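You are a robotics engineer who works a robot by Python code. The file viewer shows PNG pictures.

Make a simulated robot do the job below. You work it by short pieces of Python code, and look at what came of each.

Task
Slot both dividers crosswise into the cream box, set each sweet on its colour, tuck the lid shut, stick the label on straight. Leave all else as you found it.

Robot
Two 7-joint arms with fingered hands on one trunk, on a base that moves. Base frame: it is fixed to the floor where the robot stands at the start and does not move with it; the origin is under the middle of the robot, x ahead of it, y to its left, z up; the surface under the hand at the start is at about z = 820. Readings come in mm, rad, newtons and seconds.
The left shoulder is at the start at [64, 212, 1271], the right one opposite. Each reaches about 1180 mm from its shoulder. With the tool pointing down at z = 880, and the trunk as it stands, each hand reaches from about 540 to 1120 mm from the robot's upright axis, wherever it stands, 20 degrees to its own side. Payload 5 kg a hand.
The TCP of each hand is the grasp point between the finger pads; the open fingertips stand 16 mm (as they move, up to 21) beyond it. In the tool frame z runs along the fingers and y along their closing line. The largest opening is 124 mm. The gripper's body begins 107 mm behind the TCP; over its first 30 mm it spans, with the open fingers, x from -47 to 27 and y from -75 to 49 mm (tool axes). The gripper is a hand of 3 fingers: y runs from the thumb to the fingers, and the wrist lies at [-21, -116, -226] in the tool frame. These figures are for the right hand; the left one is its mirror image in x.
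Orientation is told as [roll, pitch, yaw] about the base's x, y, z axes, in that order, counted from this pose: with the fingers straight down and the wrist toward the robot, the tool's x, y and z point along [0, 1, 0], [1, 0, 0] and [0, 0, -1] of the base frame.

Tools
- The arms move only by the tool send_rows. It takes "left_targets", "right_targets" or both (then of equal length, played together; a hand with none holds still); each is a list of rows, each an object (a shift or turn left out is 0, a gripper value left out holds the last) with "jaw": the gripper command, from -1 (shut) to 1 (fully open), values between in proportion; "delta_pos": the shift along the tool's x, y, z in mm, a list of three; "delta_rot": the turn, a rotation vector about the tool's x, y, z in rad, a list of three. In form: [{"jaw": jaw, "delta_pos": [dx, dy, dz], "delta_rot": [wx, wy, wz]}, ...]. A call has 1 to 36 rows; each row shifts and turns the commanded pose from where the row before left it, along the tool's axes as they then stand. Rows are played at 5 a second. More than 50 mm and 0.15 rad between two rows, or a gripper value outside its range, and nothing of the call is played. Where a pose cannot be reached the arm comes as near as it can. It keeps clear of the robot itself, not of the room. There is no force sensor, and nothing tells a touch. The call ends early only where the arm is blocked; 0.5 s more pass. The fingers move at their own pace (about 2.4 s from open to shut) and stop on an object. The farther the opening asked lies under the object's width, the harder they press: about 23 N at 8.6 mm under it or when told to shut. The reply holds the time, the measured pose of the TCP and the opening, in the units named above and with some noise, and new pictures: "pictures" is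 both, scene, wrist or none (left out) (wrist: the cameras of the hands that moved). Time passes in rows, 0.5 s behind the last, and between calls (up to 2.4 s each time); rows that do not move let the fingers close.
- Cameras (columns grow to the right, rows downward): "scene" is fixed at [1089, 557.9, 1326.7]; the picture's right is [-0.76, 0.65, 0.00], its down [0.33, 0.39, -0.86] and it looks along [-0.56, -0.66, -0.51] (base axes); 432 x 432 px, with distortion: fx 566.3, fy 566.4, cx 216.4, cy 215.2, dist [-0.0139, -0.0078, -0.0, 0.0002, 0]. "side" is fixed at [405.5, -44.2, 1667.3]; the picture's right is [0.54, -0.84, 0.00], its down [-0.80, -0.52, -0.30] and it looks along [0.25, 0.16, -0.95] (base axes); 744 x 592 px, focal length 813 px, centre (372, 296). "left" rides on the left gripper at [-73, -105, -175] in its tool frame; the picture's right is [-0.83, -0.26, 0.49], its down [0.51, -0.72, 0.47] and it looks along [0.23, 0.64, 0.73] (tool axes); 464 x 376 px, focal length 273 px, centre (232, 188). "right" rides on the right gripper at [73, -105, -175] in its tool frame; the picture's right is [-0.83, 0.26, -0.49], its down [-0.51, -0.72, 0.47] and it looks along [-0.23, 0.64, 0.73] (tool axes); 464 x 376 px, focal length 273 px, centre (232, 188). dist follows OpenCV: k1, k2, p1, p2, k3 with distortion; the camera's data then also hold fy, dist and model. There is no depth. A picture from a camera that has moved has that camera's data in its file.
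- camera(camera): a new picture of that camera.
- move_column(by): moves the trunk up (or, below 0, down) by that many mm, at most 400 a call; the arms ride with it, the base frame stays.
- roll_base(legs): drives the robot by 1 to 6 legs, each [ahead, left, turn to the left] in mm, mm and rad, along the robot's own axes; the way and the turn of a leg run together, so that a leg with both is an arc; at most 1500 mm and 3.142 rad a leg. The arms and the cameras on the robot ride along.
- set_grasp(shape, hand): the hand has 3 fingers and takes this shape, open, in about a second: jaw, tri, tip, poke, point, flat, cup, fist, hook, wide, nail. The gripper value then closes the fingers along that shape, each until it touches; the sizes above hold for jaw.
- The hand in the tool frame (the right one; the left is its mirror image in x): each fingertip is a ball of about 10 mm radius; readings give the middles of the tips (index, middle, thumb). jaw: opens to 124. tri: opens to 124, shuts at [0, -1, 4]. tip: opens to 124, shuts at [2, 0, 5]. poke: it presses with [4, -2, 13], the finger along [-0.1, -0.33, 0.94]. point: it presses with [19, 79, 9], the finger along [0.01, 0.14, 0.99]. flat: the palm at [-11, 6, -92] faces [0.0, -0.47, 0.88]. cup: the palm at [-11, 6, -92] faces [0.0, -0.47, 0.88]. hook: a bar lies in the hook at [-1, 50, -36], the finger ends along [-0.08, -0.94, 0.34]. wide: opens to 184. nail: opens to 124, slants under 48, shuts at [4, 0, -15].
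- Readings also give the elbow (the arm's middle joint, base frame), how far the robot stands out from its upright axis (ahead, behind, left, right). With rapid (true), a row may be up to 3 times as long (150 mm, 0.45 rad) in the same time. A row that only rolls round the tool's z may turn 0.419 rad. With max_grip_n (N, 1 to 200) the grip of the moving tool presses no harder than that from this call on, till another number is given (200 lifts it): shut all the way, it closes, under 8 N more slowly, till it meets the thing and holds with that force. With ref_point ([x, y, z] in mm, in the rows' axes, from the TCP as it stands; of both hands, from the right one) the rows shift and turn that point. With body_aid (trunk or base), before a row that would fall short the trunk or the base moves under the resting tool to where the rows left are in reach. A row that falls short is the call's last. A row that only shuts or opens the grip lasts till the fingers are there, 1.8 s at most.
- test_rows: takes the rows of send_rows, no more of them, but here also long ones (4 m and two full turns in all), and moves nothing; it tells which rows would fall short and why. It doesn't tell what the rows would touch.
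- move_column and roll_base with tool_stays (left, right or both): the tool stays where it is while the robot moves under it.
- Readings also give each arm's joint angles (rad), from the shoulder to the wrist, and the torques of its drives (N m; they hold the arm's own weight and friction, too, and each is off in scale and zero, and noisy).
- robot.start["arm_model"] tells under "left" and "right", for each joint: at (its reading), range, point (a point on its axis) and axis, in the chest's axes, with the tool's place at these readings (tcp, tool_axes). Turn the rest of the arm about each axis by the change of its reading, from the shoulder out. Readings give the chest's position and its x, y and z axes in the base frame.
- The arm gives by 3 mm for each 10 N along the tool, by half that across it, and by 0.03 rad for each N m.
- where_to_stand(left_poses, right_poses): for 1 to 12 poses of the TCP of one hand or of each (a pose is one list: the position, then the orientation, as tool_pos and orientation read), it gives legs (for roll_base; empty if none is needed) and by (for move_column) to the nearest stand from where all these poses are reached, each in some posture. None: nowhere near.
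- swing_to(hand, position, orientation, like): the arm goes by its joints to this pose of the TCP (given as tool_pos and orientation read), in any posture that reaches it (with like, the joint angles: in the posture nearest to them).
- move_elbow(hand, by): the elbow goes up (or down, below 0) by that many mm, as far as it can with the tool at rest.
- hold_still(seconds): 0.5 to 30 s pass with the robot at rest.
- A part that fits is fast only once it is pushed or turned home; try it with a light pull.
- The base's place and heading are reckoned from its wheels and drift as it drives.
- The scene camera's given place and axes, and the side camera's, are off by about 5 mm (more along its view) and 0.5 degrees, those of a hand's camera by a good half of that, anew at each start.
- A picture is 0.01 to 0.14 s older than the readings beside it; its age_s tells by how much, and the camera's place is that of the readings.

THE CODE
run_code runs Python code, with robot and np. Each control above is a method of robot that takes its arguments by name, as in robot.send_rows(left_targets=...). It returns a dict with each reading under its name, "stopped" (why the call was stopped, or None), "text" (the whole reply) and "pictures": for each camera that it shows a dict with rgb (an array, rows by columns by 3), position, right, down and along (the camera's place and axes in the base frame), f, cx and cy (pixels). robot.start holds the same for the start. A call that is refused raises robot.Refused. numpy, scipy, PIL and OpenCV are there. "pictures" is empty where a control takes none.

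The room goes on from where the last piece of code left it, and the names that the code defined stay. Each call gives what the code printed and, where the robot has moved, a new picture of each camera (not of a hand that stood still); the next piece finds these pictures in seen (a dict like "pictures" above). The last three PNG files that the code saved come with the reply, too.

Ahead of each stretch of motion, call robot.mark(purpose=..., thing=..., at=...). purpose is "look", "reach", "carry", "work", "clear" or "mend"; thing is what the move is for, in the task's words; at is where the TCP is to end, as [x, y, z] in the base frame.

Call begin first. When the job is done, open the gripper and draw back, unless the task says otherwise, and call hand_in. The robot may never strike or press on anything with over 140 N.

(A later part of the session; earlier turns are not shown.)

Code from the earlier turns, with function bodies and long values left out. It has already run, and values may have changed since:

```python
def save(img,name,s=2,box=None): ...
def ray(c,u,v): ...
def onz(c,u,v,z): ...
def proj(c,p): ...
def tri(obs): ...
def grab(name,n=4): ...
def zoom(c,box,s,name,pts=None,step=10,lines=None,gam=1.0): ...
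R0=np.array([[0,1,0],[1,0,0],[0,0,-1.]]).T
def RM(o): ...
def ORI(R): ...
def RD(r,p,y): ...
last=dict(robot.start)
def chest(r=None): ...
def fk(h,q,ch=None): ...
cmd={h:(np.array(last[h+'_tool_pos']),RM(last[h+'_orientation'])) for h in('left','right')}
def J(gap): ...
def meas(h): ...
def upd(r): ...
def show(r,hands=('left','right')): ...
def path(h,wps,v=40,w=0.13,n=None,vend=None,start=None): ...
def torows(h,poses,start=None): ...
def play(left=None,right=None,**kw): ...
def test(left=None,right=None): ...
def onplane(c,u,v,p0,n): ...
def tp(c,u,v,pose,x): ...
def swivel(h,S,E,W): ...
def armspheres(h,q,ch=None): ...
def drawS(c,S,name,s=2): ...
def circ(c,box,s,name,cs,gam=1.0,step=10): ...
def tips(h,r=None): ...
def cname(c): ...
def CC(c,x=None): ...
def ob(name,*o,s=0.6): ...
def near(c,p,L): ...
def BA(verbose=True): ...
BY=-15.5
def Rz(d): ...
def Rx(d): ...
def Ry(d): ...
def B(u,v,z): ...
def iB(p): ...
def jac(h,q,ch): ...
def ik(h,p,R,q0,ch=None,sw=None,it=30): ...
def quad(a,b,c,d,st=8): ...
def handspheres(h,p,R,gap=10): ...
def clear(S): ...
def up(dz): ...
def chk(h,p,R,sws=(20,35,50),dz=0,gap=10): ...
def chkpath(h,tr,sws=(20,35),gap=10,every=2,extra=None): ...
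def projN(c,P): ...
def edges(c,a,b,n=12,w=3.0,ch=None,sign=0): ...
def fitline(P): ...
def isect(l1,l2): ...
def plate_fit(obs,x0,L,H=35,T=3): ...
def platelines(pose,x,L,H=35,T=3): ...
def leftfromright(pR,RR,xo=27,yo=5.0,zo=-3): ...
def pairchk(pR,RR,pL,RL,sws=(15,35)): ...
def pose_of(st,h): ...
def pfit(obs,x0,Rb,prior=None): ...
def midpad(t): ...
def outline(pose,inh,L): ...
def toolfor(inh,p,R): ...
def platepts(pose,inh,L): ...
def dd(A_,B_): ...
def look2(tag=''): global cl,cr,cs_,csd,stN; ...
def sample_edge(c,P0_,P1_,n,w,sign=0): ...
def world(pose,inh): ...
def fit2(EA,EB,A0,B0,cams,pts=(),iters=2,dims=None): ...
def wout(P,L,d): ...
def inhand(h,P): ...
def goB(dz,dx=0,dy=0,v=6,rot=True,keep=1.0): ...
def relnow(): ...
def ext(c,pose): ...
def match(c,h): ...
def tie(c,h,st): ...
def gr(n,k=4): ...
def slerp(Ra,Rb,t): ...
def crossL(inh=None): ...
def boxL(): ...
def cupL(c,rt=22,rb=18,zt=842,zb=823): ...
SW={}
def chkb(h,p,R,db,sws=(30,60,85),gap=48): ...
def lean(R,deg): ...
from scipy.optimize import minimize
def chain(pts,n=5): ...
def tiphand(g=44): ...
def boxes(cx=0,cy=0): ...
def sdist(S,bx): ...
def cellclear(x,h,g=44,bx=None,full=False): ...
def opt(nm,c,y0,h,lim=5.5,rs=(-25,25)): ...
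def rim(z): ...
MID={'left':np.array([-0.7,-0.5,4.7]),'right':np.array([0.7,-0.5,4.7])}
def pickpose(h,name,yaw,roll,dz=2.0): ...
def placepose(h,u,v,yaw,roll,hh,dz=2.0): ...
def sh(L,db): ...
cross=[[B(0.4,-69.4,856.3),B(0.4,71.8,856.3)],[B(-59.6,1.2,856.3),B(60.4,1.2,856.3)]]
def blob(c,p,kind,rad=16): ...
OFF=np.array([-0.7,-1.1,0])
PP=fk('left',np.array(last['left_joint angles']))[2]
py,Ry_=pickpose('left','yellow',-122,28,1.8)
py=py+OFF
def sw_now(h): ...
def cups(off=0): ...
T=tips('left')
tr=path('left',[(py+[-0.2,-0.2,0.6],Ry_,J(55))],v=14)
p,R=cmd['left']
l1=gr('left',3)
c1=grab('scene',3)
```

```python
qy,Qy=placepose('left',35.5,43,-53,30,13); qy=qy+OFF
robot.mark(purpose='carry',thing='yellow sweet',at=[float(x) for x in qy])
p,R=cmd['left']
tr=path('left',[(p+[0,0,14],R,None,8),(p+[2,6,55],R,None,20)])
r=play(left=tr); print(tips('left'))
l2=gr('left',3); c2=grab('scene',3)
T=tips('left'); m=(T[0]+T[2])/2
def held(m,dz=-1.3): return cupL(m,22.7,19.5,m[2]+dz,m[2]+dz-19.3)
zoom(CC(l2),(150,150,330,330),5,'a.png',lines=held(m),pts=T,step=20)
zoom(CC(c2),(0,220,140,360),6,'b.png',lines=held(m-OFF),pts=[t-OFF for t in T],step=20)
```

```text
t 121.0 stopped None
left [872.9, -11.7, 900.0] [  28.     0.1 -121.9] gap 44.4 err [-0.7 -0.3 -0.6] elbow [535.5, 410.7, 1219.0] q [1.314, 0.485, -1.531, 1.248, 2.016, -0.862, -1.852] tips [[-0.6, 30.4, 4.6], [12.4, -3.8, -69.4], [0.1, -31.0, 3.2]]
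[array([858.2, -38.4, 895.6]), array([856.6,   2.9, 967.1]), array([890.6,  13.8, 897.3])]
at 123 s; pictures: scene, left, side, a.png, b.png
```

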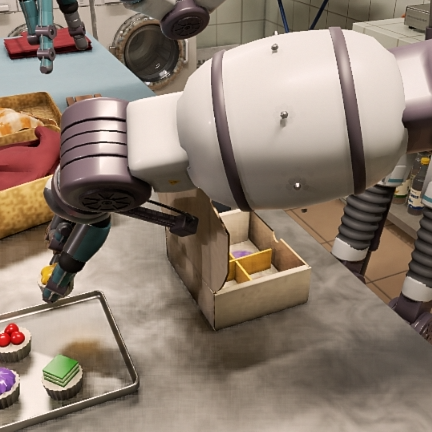

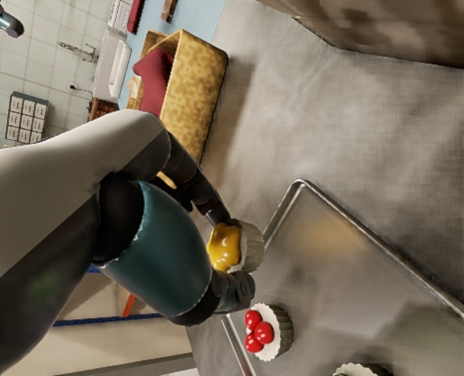

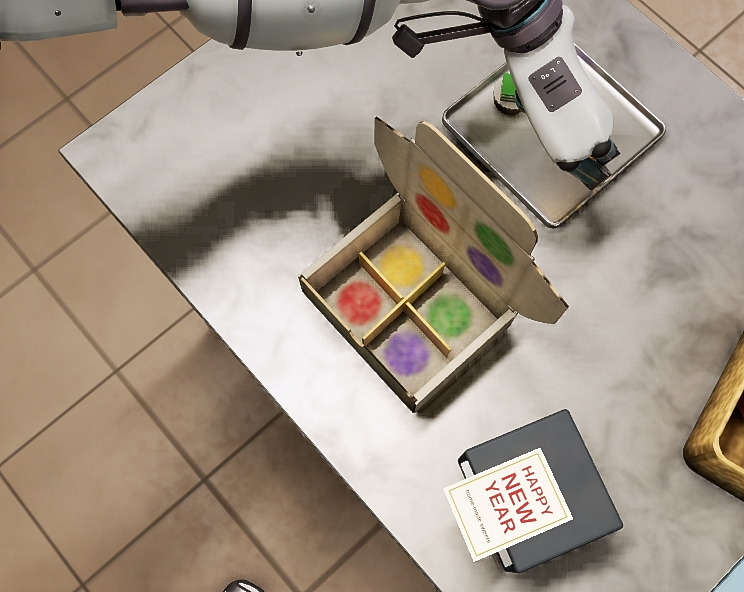

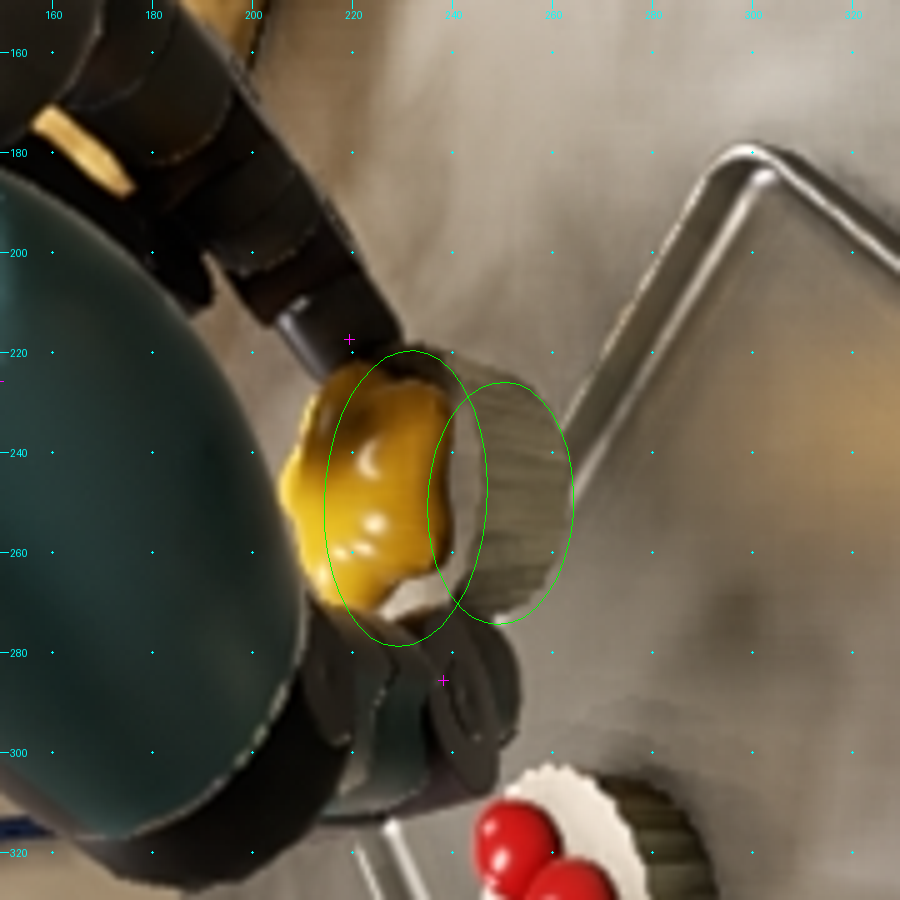

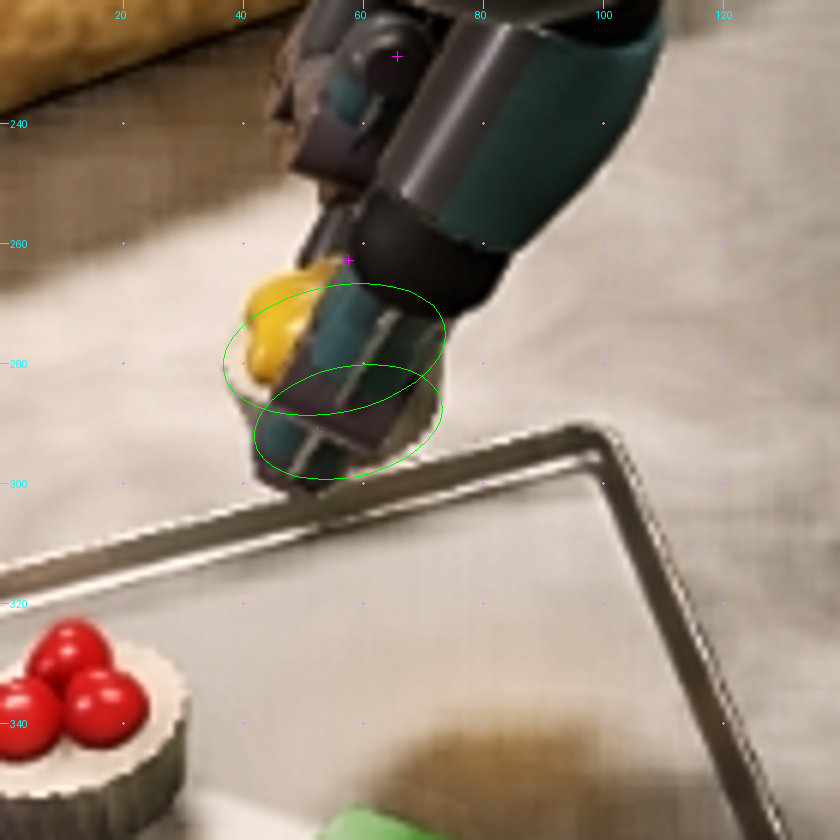

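```python
Qy=Rz(BY)@Rz(-53)@Rx(29)@R0
def tcp_for(h,u,v,zmid,R,mid=None): return B(u,v,zmid)+OFF-R@(MID[h] if mid is None else mid)
pa=tcp_for('left',30,43,905,Qy)
tr=path('left',[((872,130,925),Rz(-112)@Rx(28)@R0,None),((800,275,935),Rz(-90)@Rx(28)@R0,None),(B(15,215,930),Rz(-72)@Rx(29)@R0,None),(tcp_for('left',18,90,922,Qy),Qy,None,30),(pa,Qy,None,22)],v=38)
print(len(tr)); chkpath('left',tr,sws=(50,70,90),gap=44,extra=[((0,0,12),26)])
for p,R,j in tr: print(np.round(iB(p)),{k:v for k,v in clear(handspheres('left',p,R,44)+[(p+R@np.array([0,0,12]),26)]).items() if v<45})
test(left=tr)
```

```text
21
left sw 50 arm {'lid': 46} e 0.0
left sw 70 arm {'lid': 67} e 0.0
left sw 90 arm {} e 0.0
left hand {'table': 47, 'lid': -1, 'walls': 8}
[241.   6. 904.] {}
[234.  33. 909.] {}
[225.  65. 915.] {}
[216.  96. 921.] {}
[207. 126. 925.] {}
[193. 159. 928.] {}
[172. 194. 931.] {}
[146. 225. 933.] {}
[119. 246. 934.] {}
[ 96. 249. 935.] {}
[ 65. 238. 934.] {}
[ 29. 224. 931.] {}
[ 12. 211. 930.] {}
[  7. 191. 929.] {'lid': 36}
[  7. 162. 928.] {'lid': 24}
[  9. 129. 928.] {'lid': 17, 'walls': 32}
[ 14. 100. 927.] {'lid': 13, 'walls': 14}
[ 19.  78. 925.] {'lid': 8, 'walls': 9}
[ 23.  60. 919.] {'lid': 3, 'walls': 8}
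[ 27.  47. 913.] {'lid': 0, 'walls': 12}
[ 29.  40. 909.] {'lid': -1, 'walls': 14}
every row is in reach
left fingertips at the last pose, as now bent (base frame): [[690.0, 64.0, 906.0], [656.0, 88.0, 976.0], [667.0, 121.0, 906.0]]
at 125 s; pictures: scene, side
```

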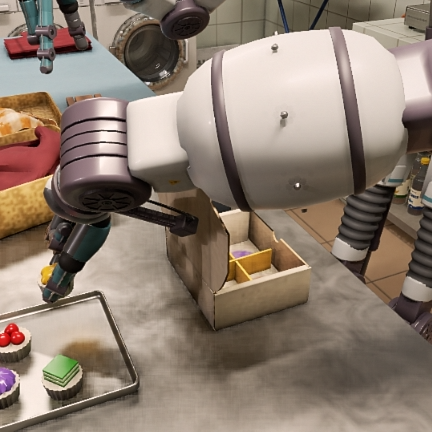

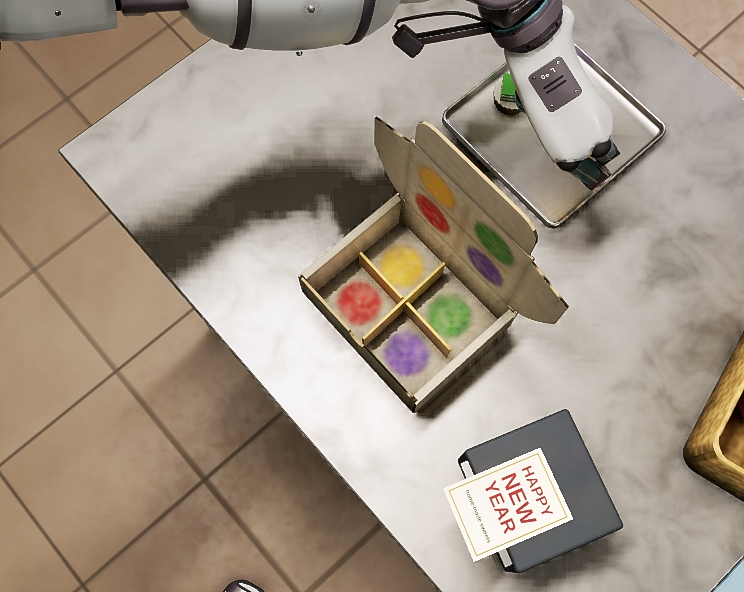

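```python
def tipS(h,p,R,g,cup=True):
    S=tiphand(g).copy()
    if h=='right': S[:,0]*=-1
    P=np.array([iB(p-OFF+R@s[:3]) for s in S]); S=np.c_[P,S[:,3]]
    if cup:
        m=iB(p-OFF+R@MID[h]); t=np.linspace(0,2*np.pi,24,endpoint=False)
        for r_,z in((20.7,-3),(17.5,-18.5)): S=np.vstack([S,np.c_[m[0]+r_*np.cos(t),m[1]+r_*np.sin(t),0*t+m[2]+z,0*t+2]])
    return S
BX=boxes(0.4,1.2); BN=['front','back','left','right','lid','wings','long','short']
def tipclear(h,p,R,g,cup=True,th=6):
    d=sdist(tipS(h,p,R,g,cup),BX).min(0); return {n:round(float(x),1) for n,x in zip(BN,d) if x<th}
for p,R,j in tr[-8:]: print(np.round(iB(p)),tipclear('left',p,R,42,th=15))
def optc(h,x0,zmid,g,c,lim=6,rl=None,pl=4):
    def mk(x):
        R=Rz(BY)@Rz(x[2])@Ry(x[3])@Rx(x[4])@R0; return tcp_for(h,x[0],x[1],zmid,R),R
    def f(x):
        p,R=mk(x); d=sdist(tipS(h,p,R,g),BX).min(0)
        return np.log(np.exp(-d*1.5).sum())/1.5+max(0,np.hypot(x[0]-c[0],x[1]-c[1])-lim)+max(0,abs(x[3])-pl)+(0 if rl is None else max(0,rl[0]-x[4],x[4]-rl[1]))
    s=minimize(f,x0,method='Nelder-Mead',options=dict(maxiter=900,initial_simplex=np.array(x0)+np.vstack([np.zeros(5),np.diag([2,2,4,2,4])])))
    p,R=mk(s.x); print(zmid,g,s.x,tipclear(h,p,R,g)); return s.x
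for zm in(846,849,852,855):
    for g in (42,46): optc('left',[35.5,43,-53,0,29],zm,g,(32,39),rl=(22,34))
```

```text
[  7. 191. 929.] {}
[  7. 162. 928.] {}
[  9. 129. 928.] {}
[ 14. 100. 927.] {}
[ 19.  78. 925.] {'lid': 13.7, 'wings': 13.7}
[ 23.  60. 919.] {'lid': 9.1, 'wings': 9.1}
[ 27.  47. 913.] {'lid': 5.6, 'wings': 5.6}
[ 29.  40. 909.] {'lid': 3.9, 'wings': 3.9}
846 42 [ 34.9  44.3 -55.   -0.7  26. ] {'back': 5.8, 'left': -1.9, 'lid': -1.4, 'wings': -1.2, 'long': -2.3, 'short': -2.4}
846 46 [ 35.5  43.9 -54.2  -1.6  25.7] {'back': 3.7, 'left': -2.8, 'lid': -2.2, 'wings': -2.1, 'long': -3.2, 'short': -3.2}
849 42 [ 36.6  42.9 -55.2  -2.8  29.3] {'back': 4.2, 'left': -0.6, 'lid': 0.3, 'wings': 0.3, 'long': -1.0, 'short': -1.0}
849 46 [ 36.   43.5 -54.5  -0.9  28.7] {'back': 3.4, 'left': -1.6, 'lid': -0.9, 'wings': -0.9, 'long': -2.1, 'short': -2.2}
852 42 [ 37.3  41.9 -55.3  -4.   30.9] {'back': 3.6, 'left': 0.4, 'lid': 1.3, 'wings': 1.3, 'long': 0.1, 'short': -0.0}
852 46 [ 37.4  41.6 -54.8  -4.   30.2] {'back': 2.1, 'left': -0.5, 'lid': 0.4, 'wings': 0.4, 'long': -0.8, 'short': -1.0}
855 42 [ 37.3  41.7 -54.9  -3.4  34. ] {'back': 3.3, 'left': 1.7, 'lid': 2.6, 'wings': 2.6, 'long': 1.4, 'short': 1.3}
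855 46 [ 37.2  42.  -53.5  -2.5  34. ] {'back': 1.6, 'left': 0.4, 'lid': 1.5, 'wings': 1.5, 'long': 0.4, 'short': 0.4}
at 125 s; pictures: none, as the robot has not moved
```

```python
Qy=Rz(BY)@Rz(-54.8)@Ry(-2)@Rx(29)@R0
pa=tcp_for('left',30.5,42,893,Qy)
tr=path('left',[((872,130,925),Rz(-112)@Rx(28)@R0,None),((800,275,935),Rz(-90)@Rx(28)@R0,None),(B(15,215,930),Rz(-73)@Rx(29)@R0,None),(tcp_for('left',17,85,922,Qy),Qy,None,30),(tcp_for('left',26,48,910,Qy),Qy,None,20),(pa,Qy,None,14)],v=38)
for p,R,j in tr[-8:]: print(np.round(iB(p)),tipclear('left',p,R,42,th=15))
r=play(left=tr); print('swivel',sw_now('left'))
l2=gr('left',4); c2=grab('scene',4); s2=grab('side',4)
T=tips('left'); m=(T[0]+T[2])/2; print(iB(m-OFF),[iB(t-OFF) for t in T])
def shiftL(LL,o): return [[p+o for p in L] for L in LL]
zoom(CC(l2),(120,100,464,376),2.8,'a.png',lines=held(m)+shiftL(boxL()+cross,OFF),pts=T,step=20)
zoom(CC(c2),(170,150,330,340),5,'b.png',lines=held(m-OFF)+boxL()+cross,pts=[t-OFF for t in T],step=20)
zoom(CC(s2),(285,160,535,420),3.6,'c.png',lines=held(m-OFF)+boxL()+cross,pts=[t-OFF for t in T],step=20)
```

```text
[  6. 164. 929.] {}
[  8. 130. 928.] {}
[ 12.  98. 927.] {}
[ 17.  75. 926.] {}
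[ 22.  55. 920.] {'lid': 12.5, 'wings': 12.5}
[ 25.  44. 913.] {'lid': 9.5, 'wings': 9.5}
[ 28.  40. 903.] {'left': 12.0, 'lid': 6.8, 'wings': 6.8}
[ 29.  40. 897.] {'back': 14.9, 'left': 7.7, 'lid': 5.5, 'wings': 5.5}
t 131.7 stopped None
left [675.9, 91.2, 897.3] [ 28.8  -2.1 -70.4] gap 43.2 err [-1.9  0.4 -0.2] elbow [380.4, 577.8, 1181.3] q [1.016, 0.911, -1.463, 2.128, 0.405, -0.777, 0.133] tips [[-1.0, 30.2, 4.3], [12.4, -3.8, -69.4], [-1.4, -29.5, 3.4]]
swivel 83
[ 28.4  40.7 893.4] [array([ 45.9,  16.5, 894.2]), array([  5.4,  32.7, 963.9]), array([ 10.9,  64.8, 892.6])]
at 135 s; pictures: scene, left, side, a.png, b.png, c.png
```

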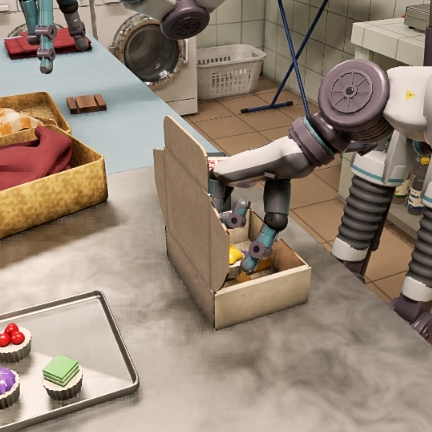

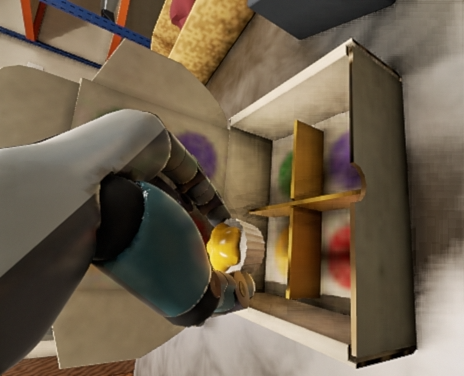

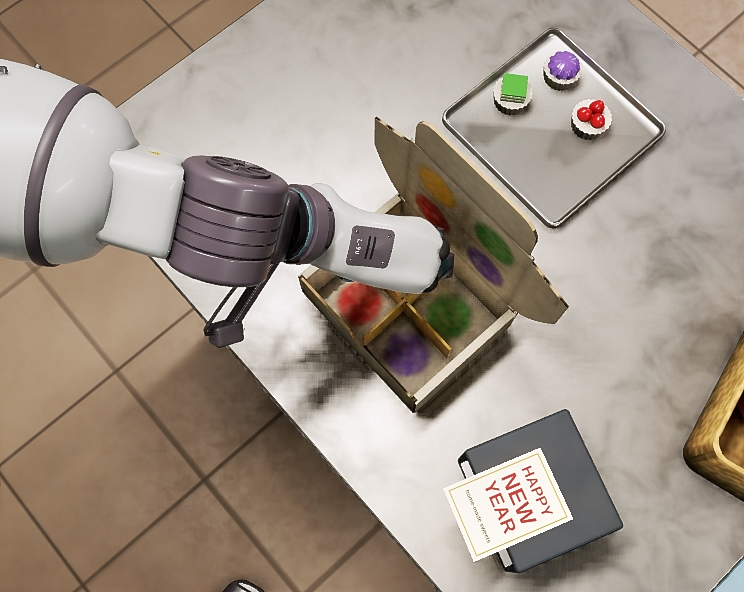

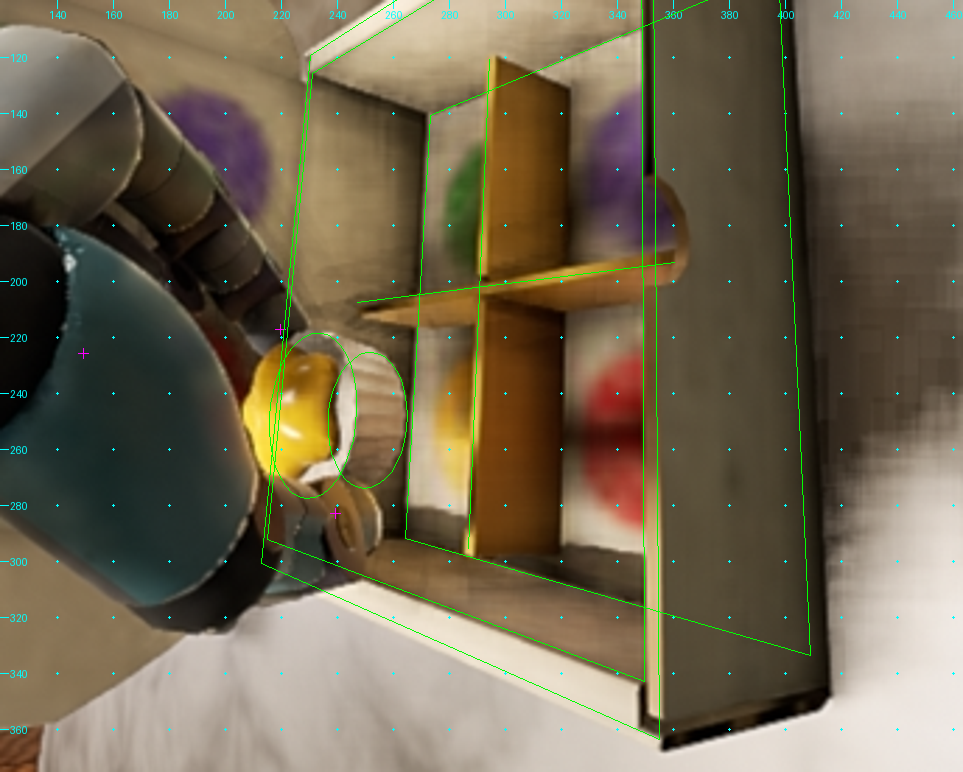

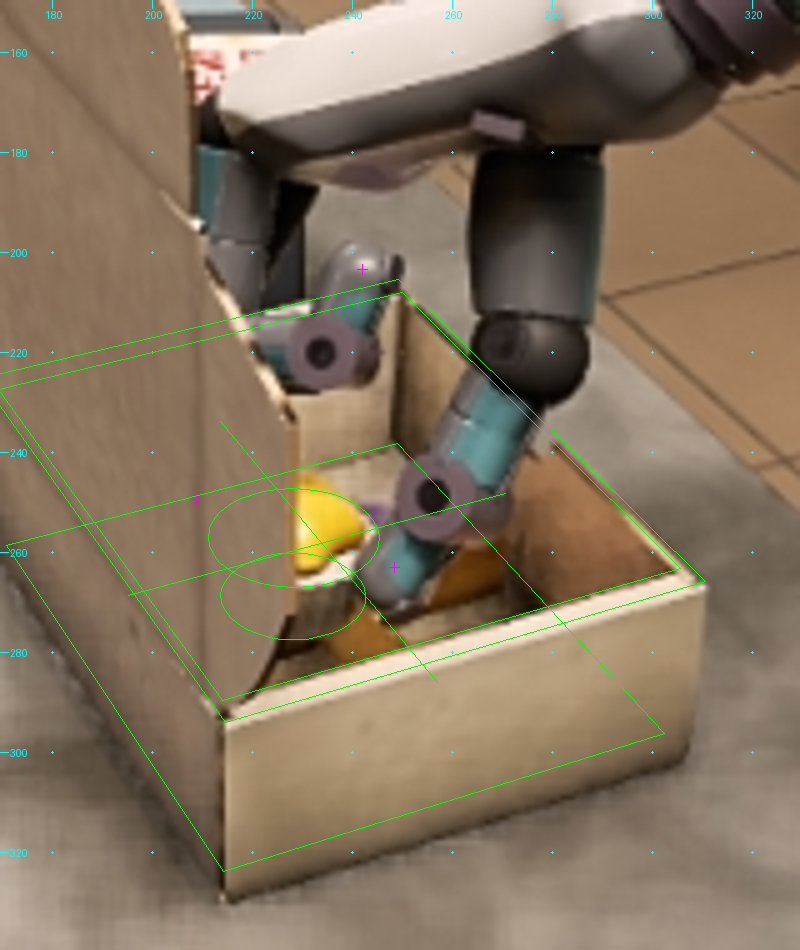

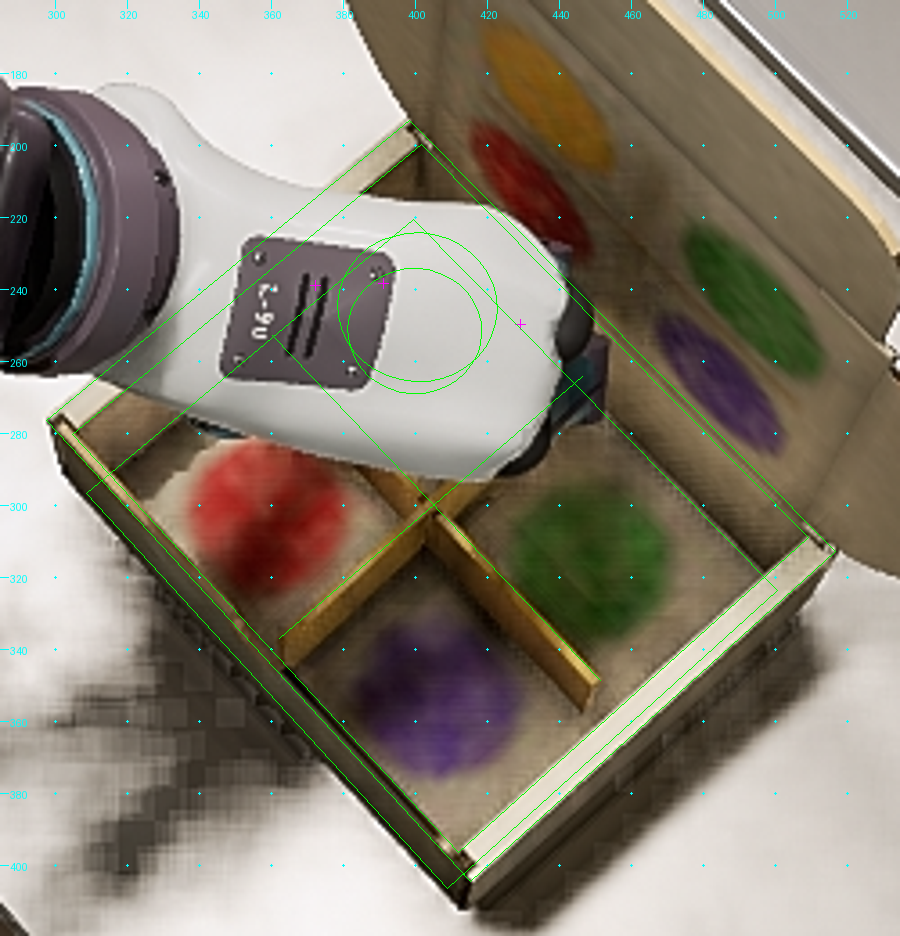

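```python
tr=path('left',[(tcp_for('left',35,43.5,874,Qy),Qy,None,10),(tcp_for('left',37.5,44,861,Qy),Qy,None,7),(tcp_for('left',37.6,44.2,852,Qy),Qy,None,5)])
print(len(tr))
r=play(left=tr)
l2=gr('left',4); c2=grab('scene',4); s2=grab('side',4)
T=tips('left'); m=(T[0]+T[2])/2; print(iB(m-OFF),[iB(t-OFF) for t in T],last['left_joint torques']); print(tipclear('left',*meas('left'),42))
zoom(CC(l2),(120,100,400,376),3.3,'a.png',lines=held(m)+shiftL(boxL()+cross,OFF),pts=T,step=20)
zoom(CC(c2),(170,180,330,340),5.5,'b.png',lines=held(m-OFF)+boxL()+cross,pts=[t-OFF for t in T],step=20)
zoom(CC(s2),(285,160,535,420),3.6,'c.png',lines=held(m-OFF)+boxL()+cross,pts=[t-OFF for t in T],step=20)
```

```text
8
t 139.5 stopped None
left [684.8, 90.5, 856.9] [ 28.9  -2.  -70.4] gap 42.0 err [-0.4 -0.6  0.4] elbow [378.7, 567.9, 1164.0] q [0.979, 0.881, -1.48, 2.049, 0.351, -0.719, 0.143] tips [[-1.5, 30.3, 4.5], [12.4, -3.8, -69.4], [0.7, -30.0, 3.1]]
[ 37.6  42.9 853.4] [array([ 54.4,  17.9, 853.3]), array([ 14.2,  34.3, 923.5]), array([ 20.7,  68. , 853.5])] [25.56, 12.63, 12.08, 11.98, -0.18, 1.31, -0.02]
{'back': 3.3, 'left': -0.9, 'lid': -1.4, 'wings': -1.4, 'long': 1.5, 'short': 0.9}
at 143 s; pictures: scene, left, side, a.png, b.png, c.png
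```

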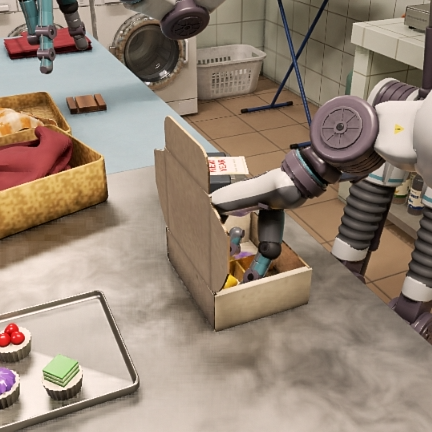

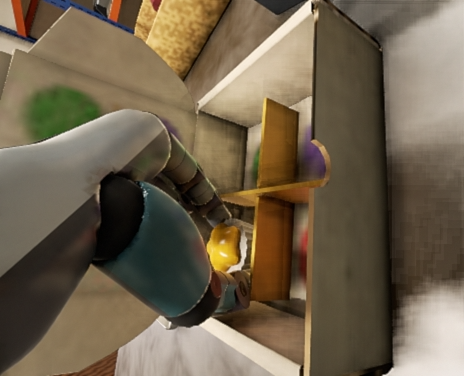

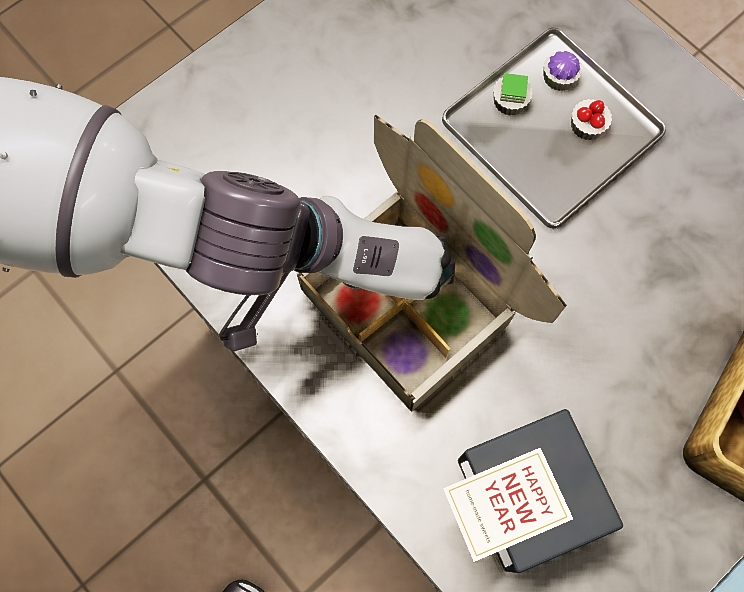

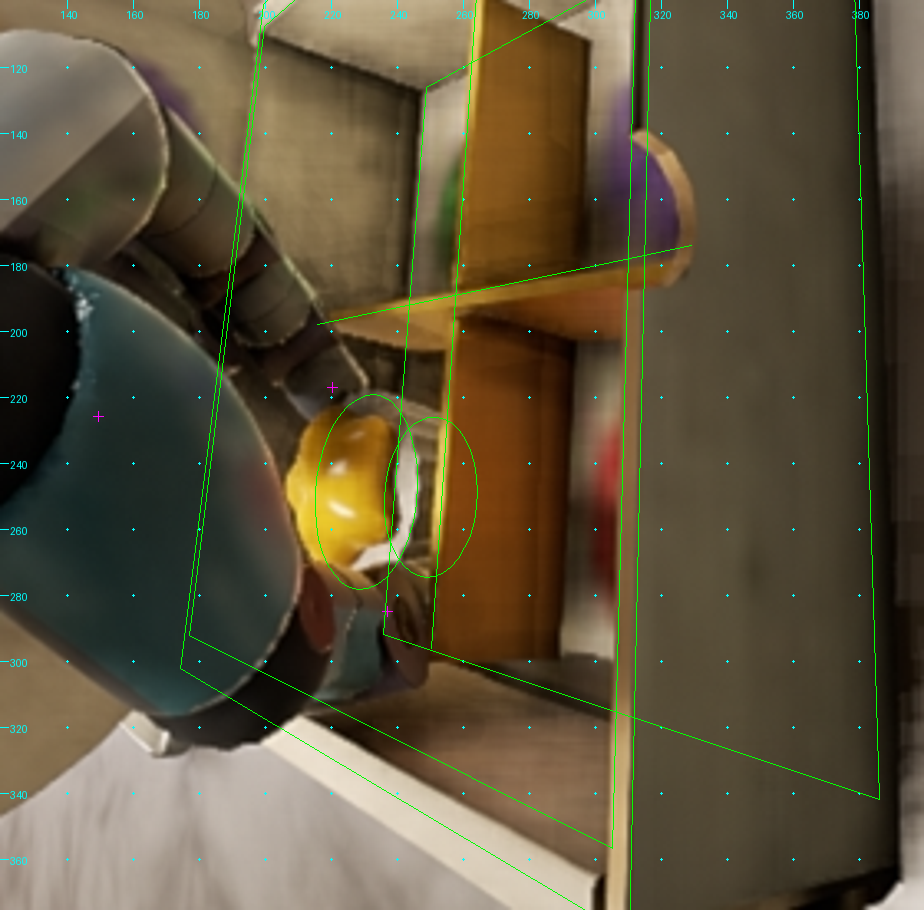

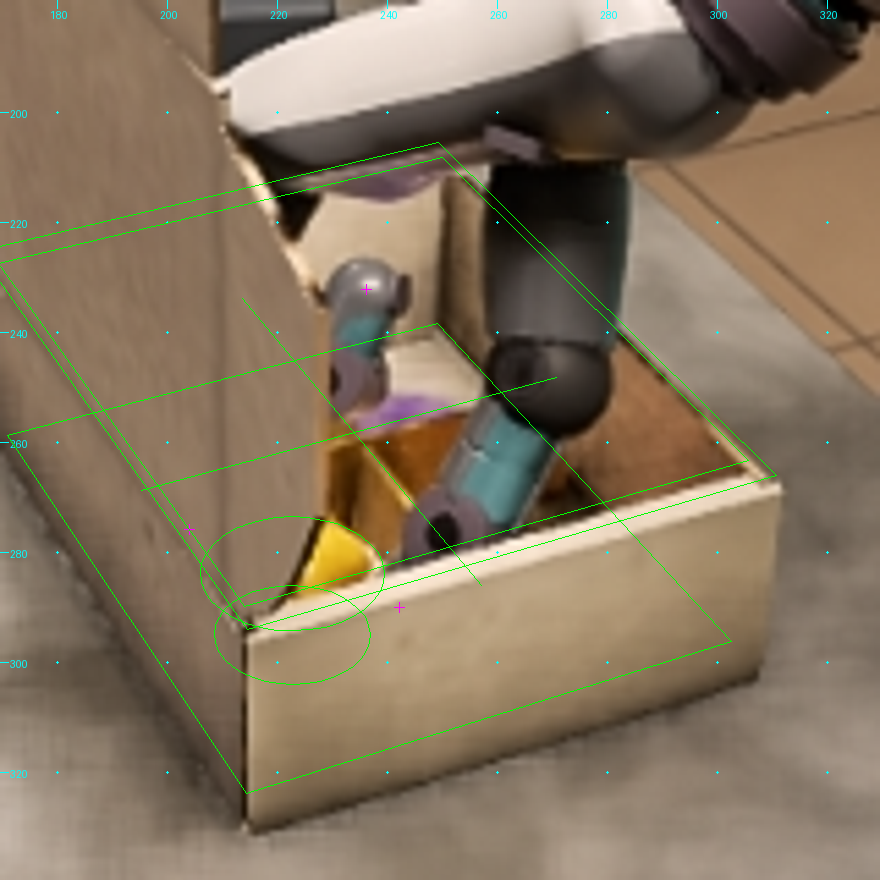

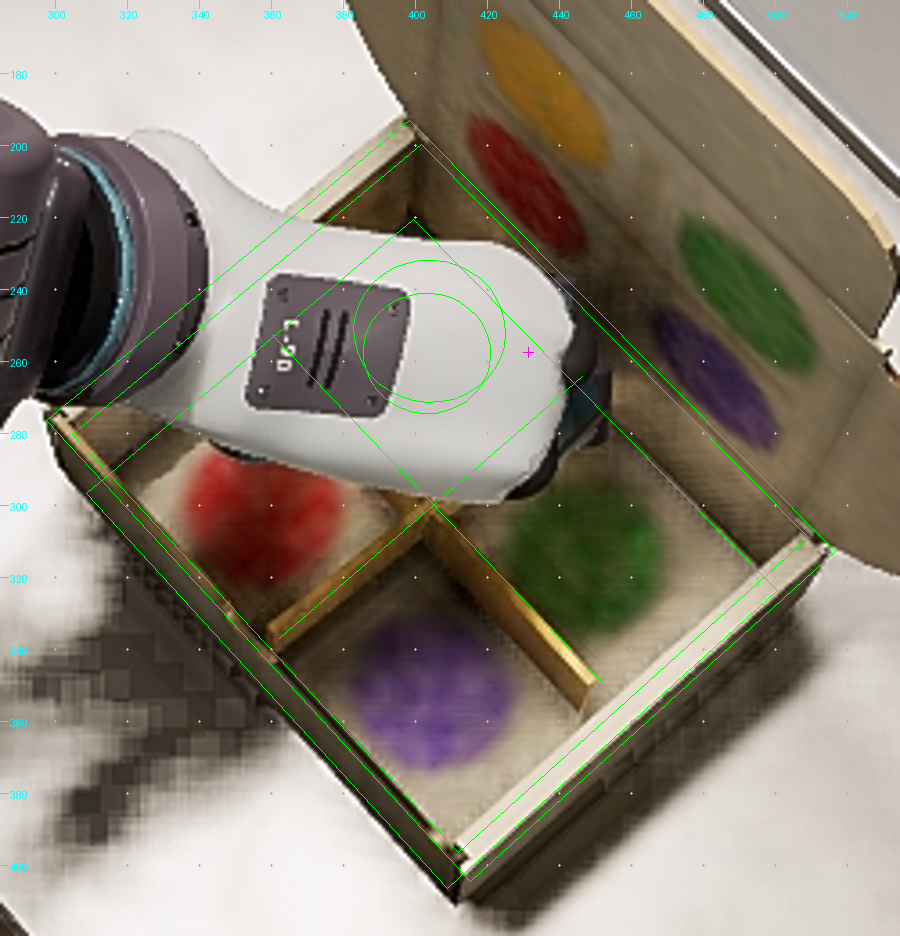

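```python
p1=tcp_for('left',37.2,44.0,848.5,Qy)
r=play(left=[((cmd['left'][0]+p1)/2,Qy,None),(p1,Qy,None),(p1,Qy,None),(p1,Qy,J(47.5)),(p1,Qy,J(47.5))])
l2=gr('left',4); c2=grab('scene',4); s2=grab('side',4)
T=tips('left'); m=(T[0]+T[2])/2; print(iB(m-OFF),[iB(t-OFF) for t in T],last['left_joint torques'])
zoom(CC(l2),(120,100,400,376),3.3,'a.png',lines=held(m)+shiftL(boxL()+cross,OFF),pts=T,step=20)
zoom(CC(s2),(285,160,535,420),3.6,'c.png',lines=held(m-OFF)+boxL()+cross,pts=[t-OFF for t in T],step=20)
```

```text
t 147.1 stopped None
left [685.0, 91.5, 853.7] [ 29.   -2.1 -70.4] gap 45.0 err [0.2 0.5 0.7] elbow [377.3, 563.0, 1163.5] q [0.976, 0.88, -1.48, 2.046, 0.347, -0.716, 0.143] tips [[-1.2, 32.2, 5.0], [12.4, -3.8, -69.4], [0.0, -32.5, 3.0]]
[ 37.3  44.2 849.9] [array([ 55.9,  17.6, 849.9]), array([ 13.9,  35.4, 920.2]), array([ 18.7,  70.7, 849.9])] [25.47, 12.6, 12.02, 11.5, -0.26, 1.11, -0.02]
at 151 s; pictures: scene, left, side, a.png, c.png
```

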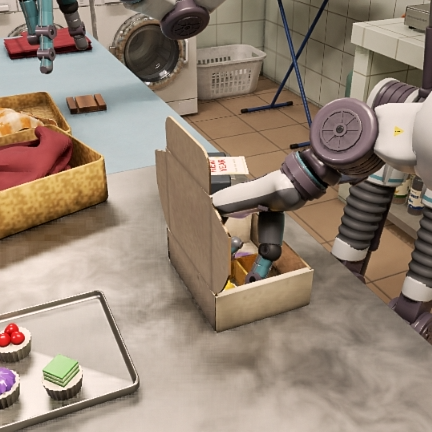

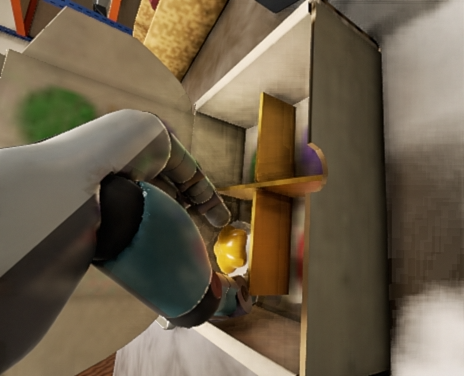

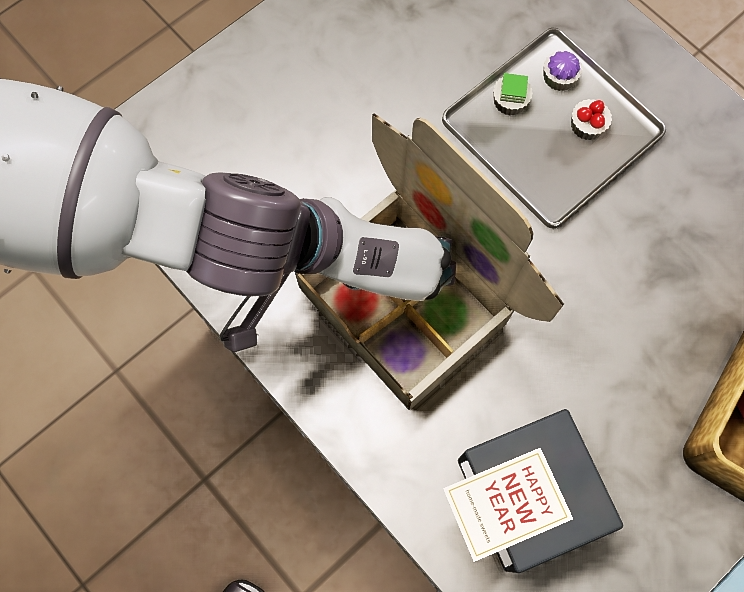

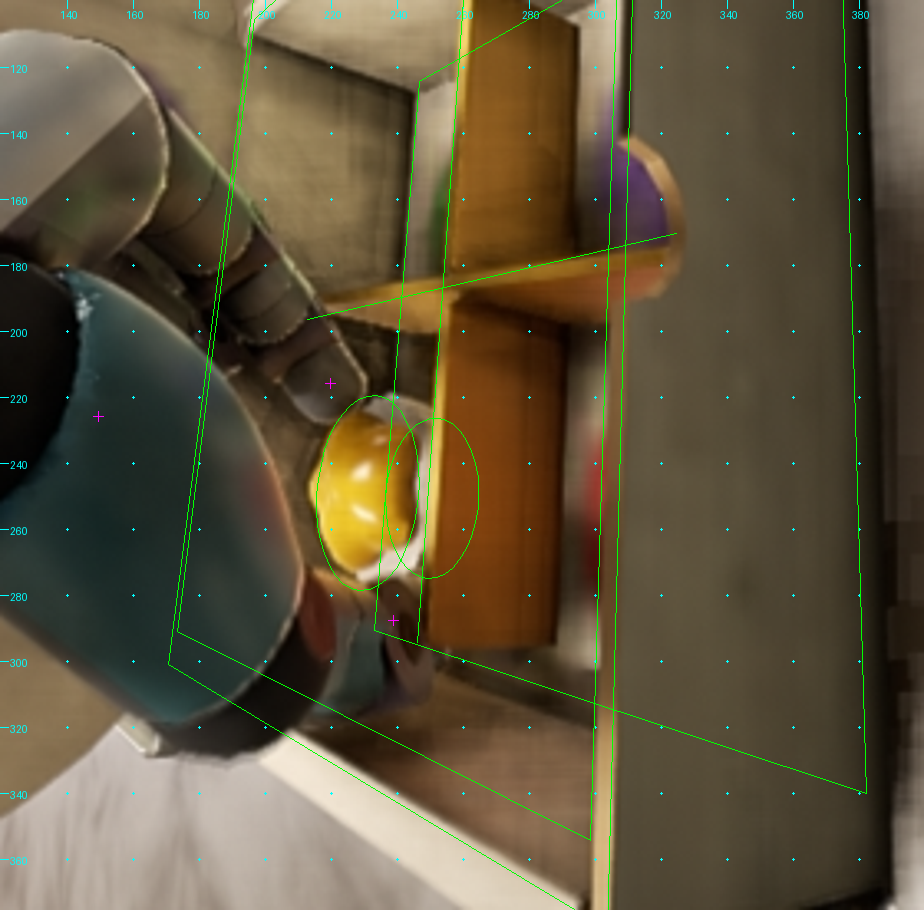

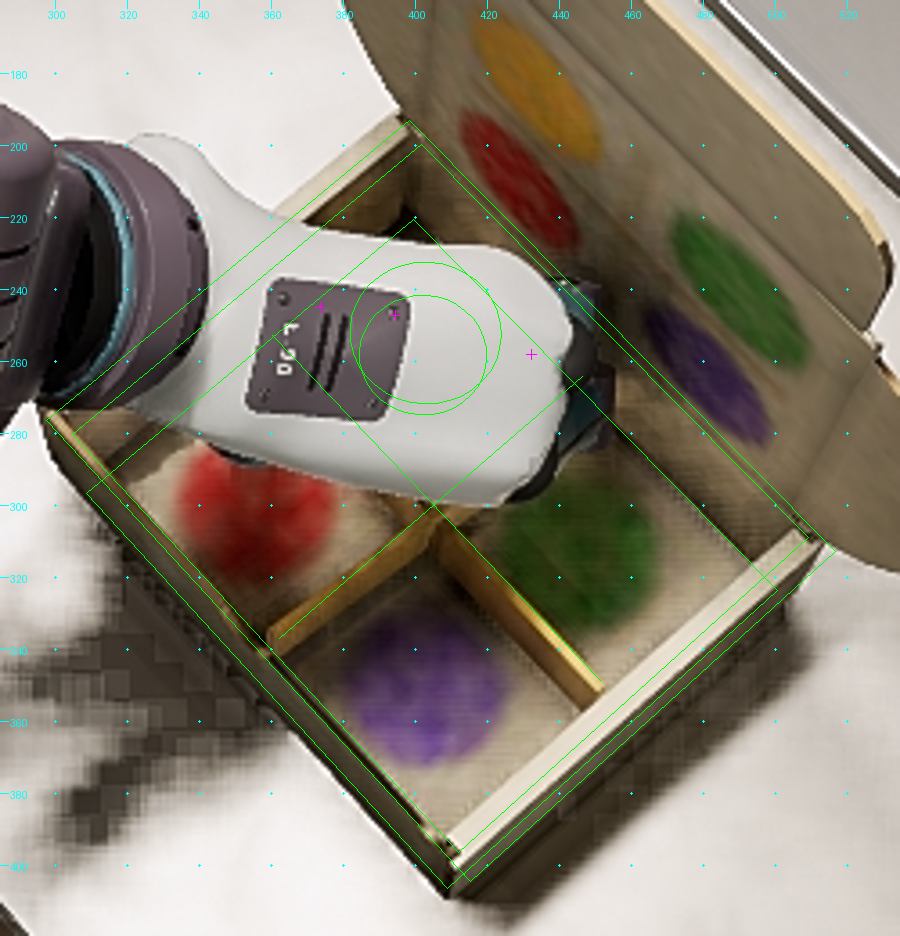

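```python
s3=grab('side',8); c3=grab('scene',8)
zoom(CC(s3),(485,40,625,150),8,'a.png',step=10)
zoom(CC(c3),(0,310,100,420),8,'b.png',step=10)
```

```text
at 158 s; pictures: a.png, b.png
```

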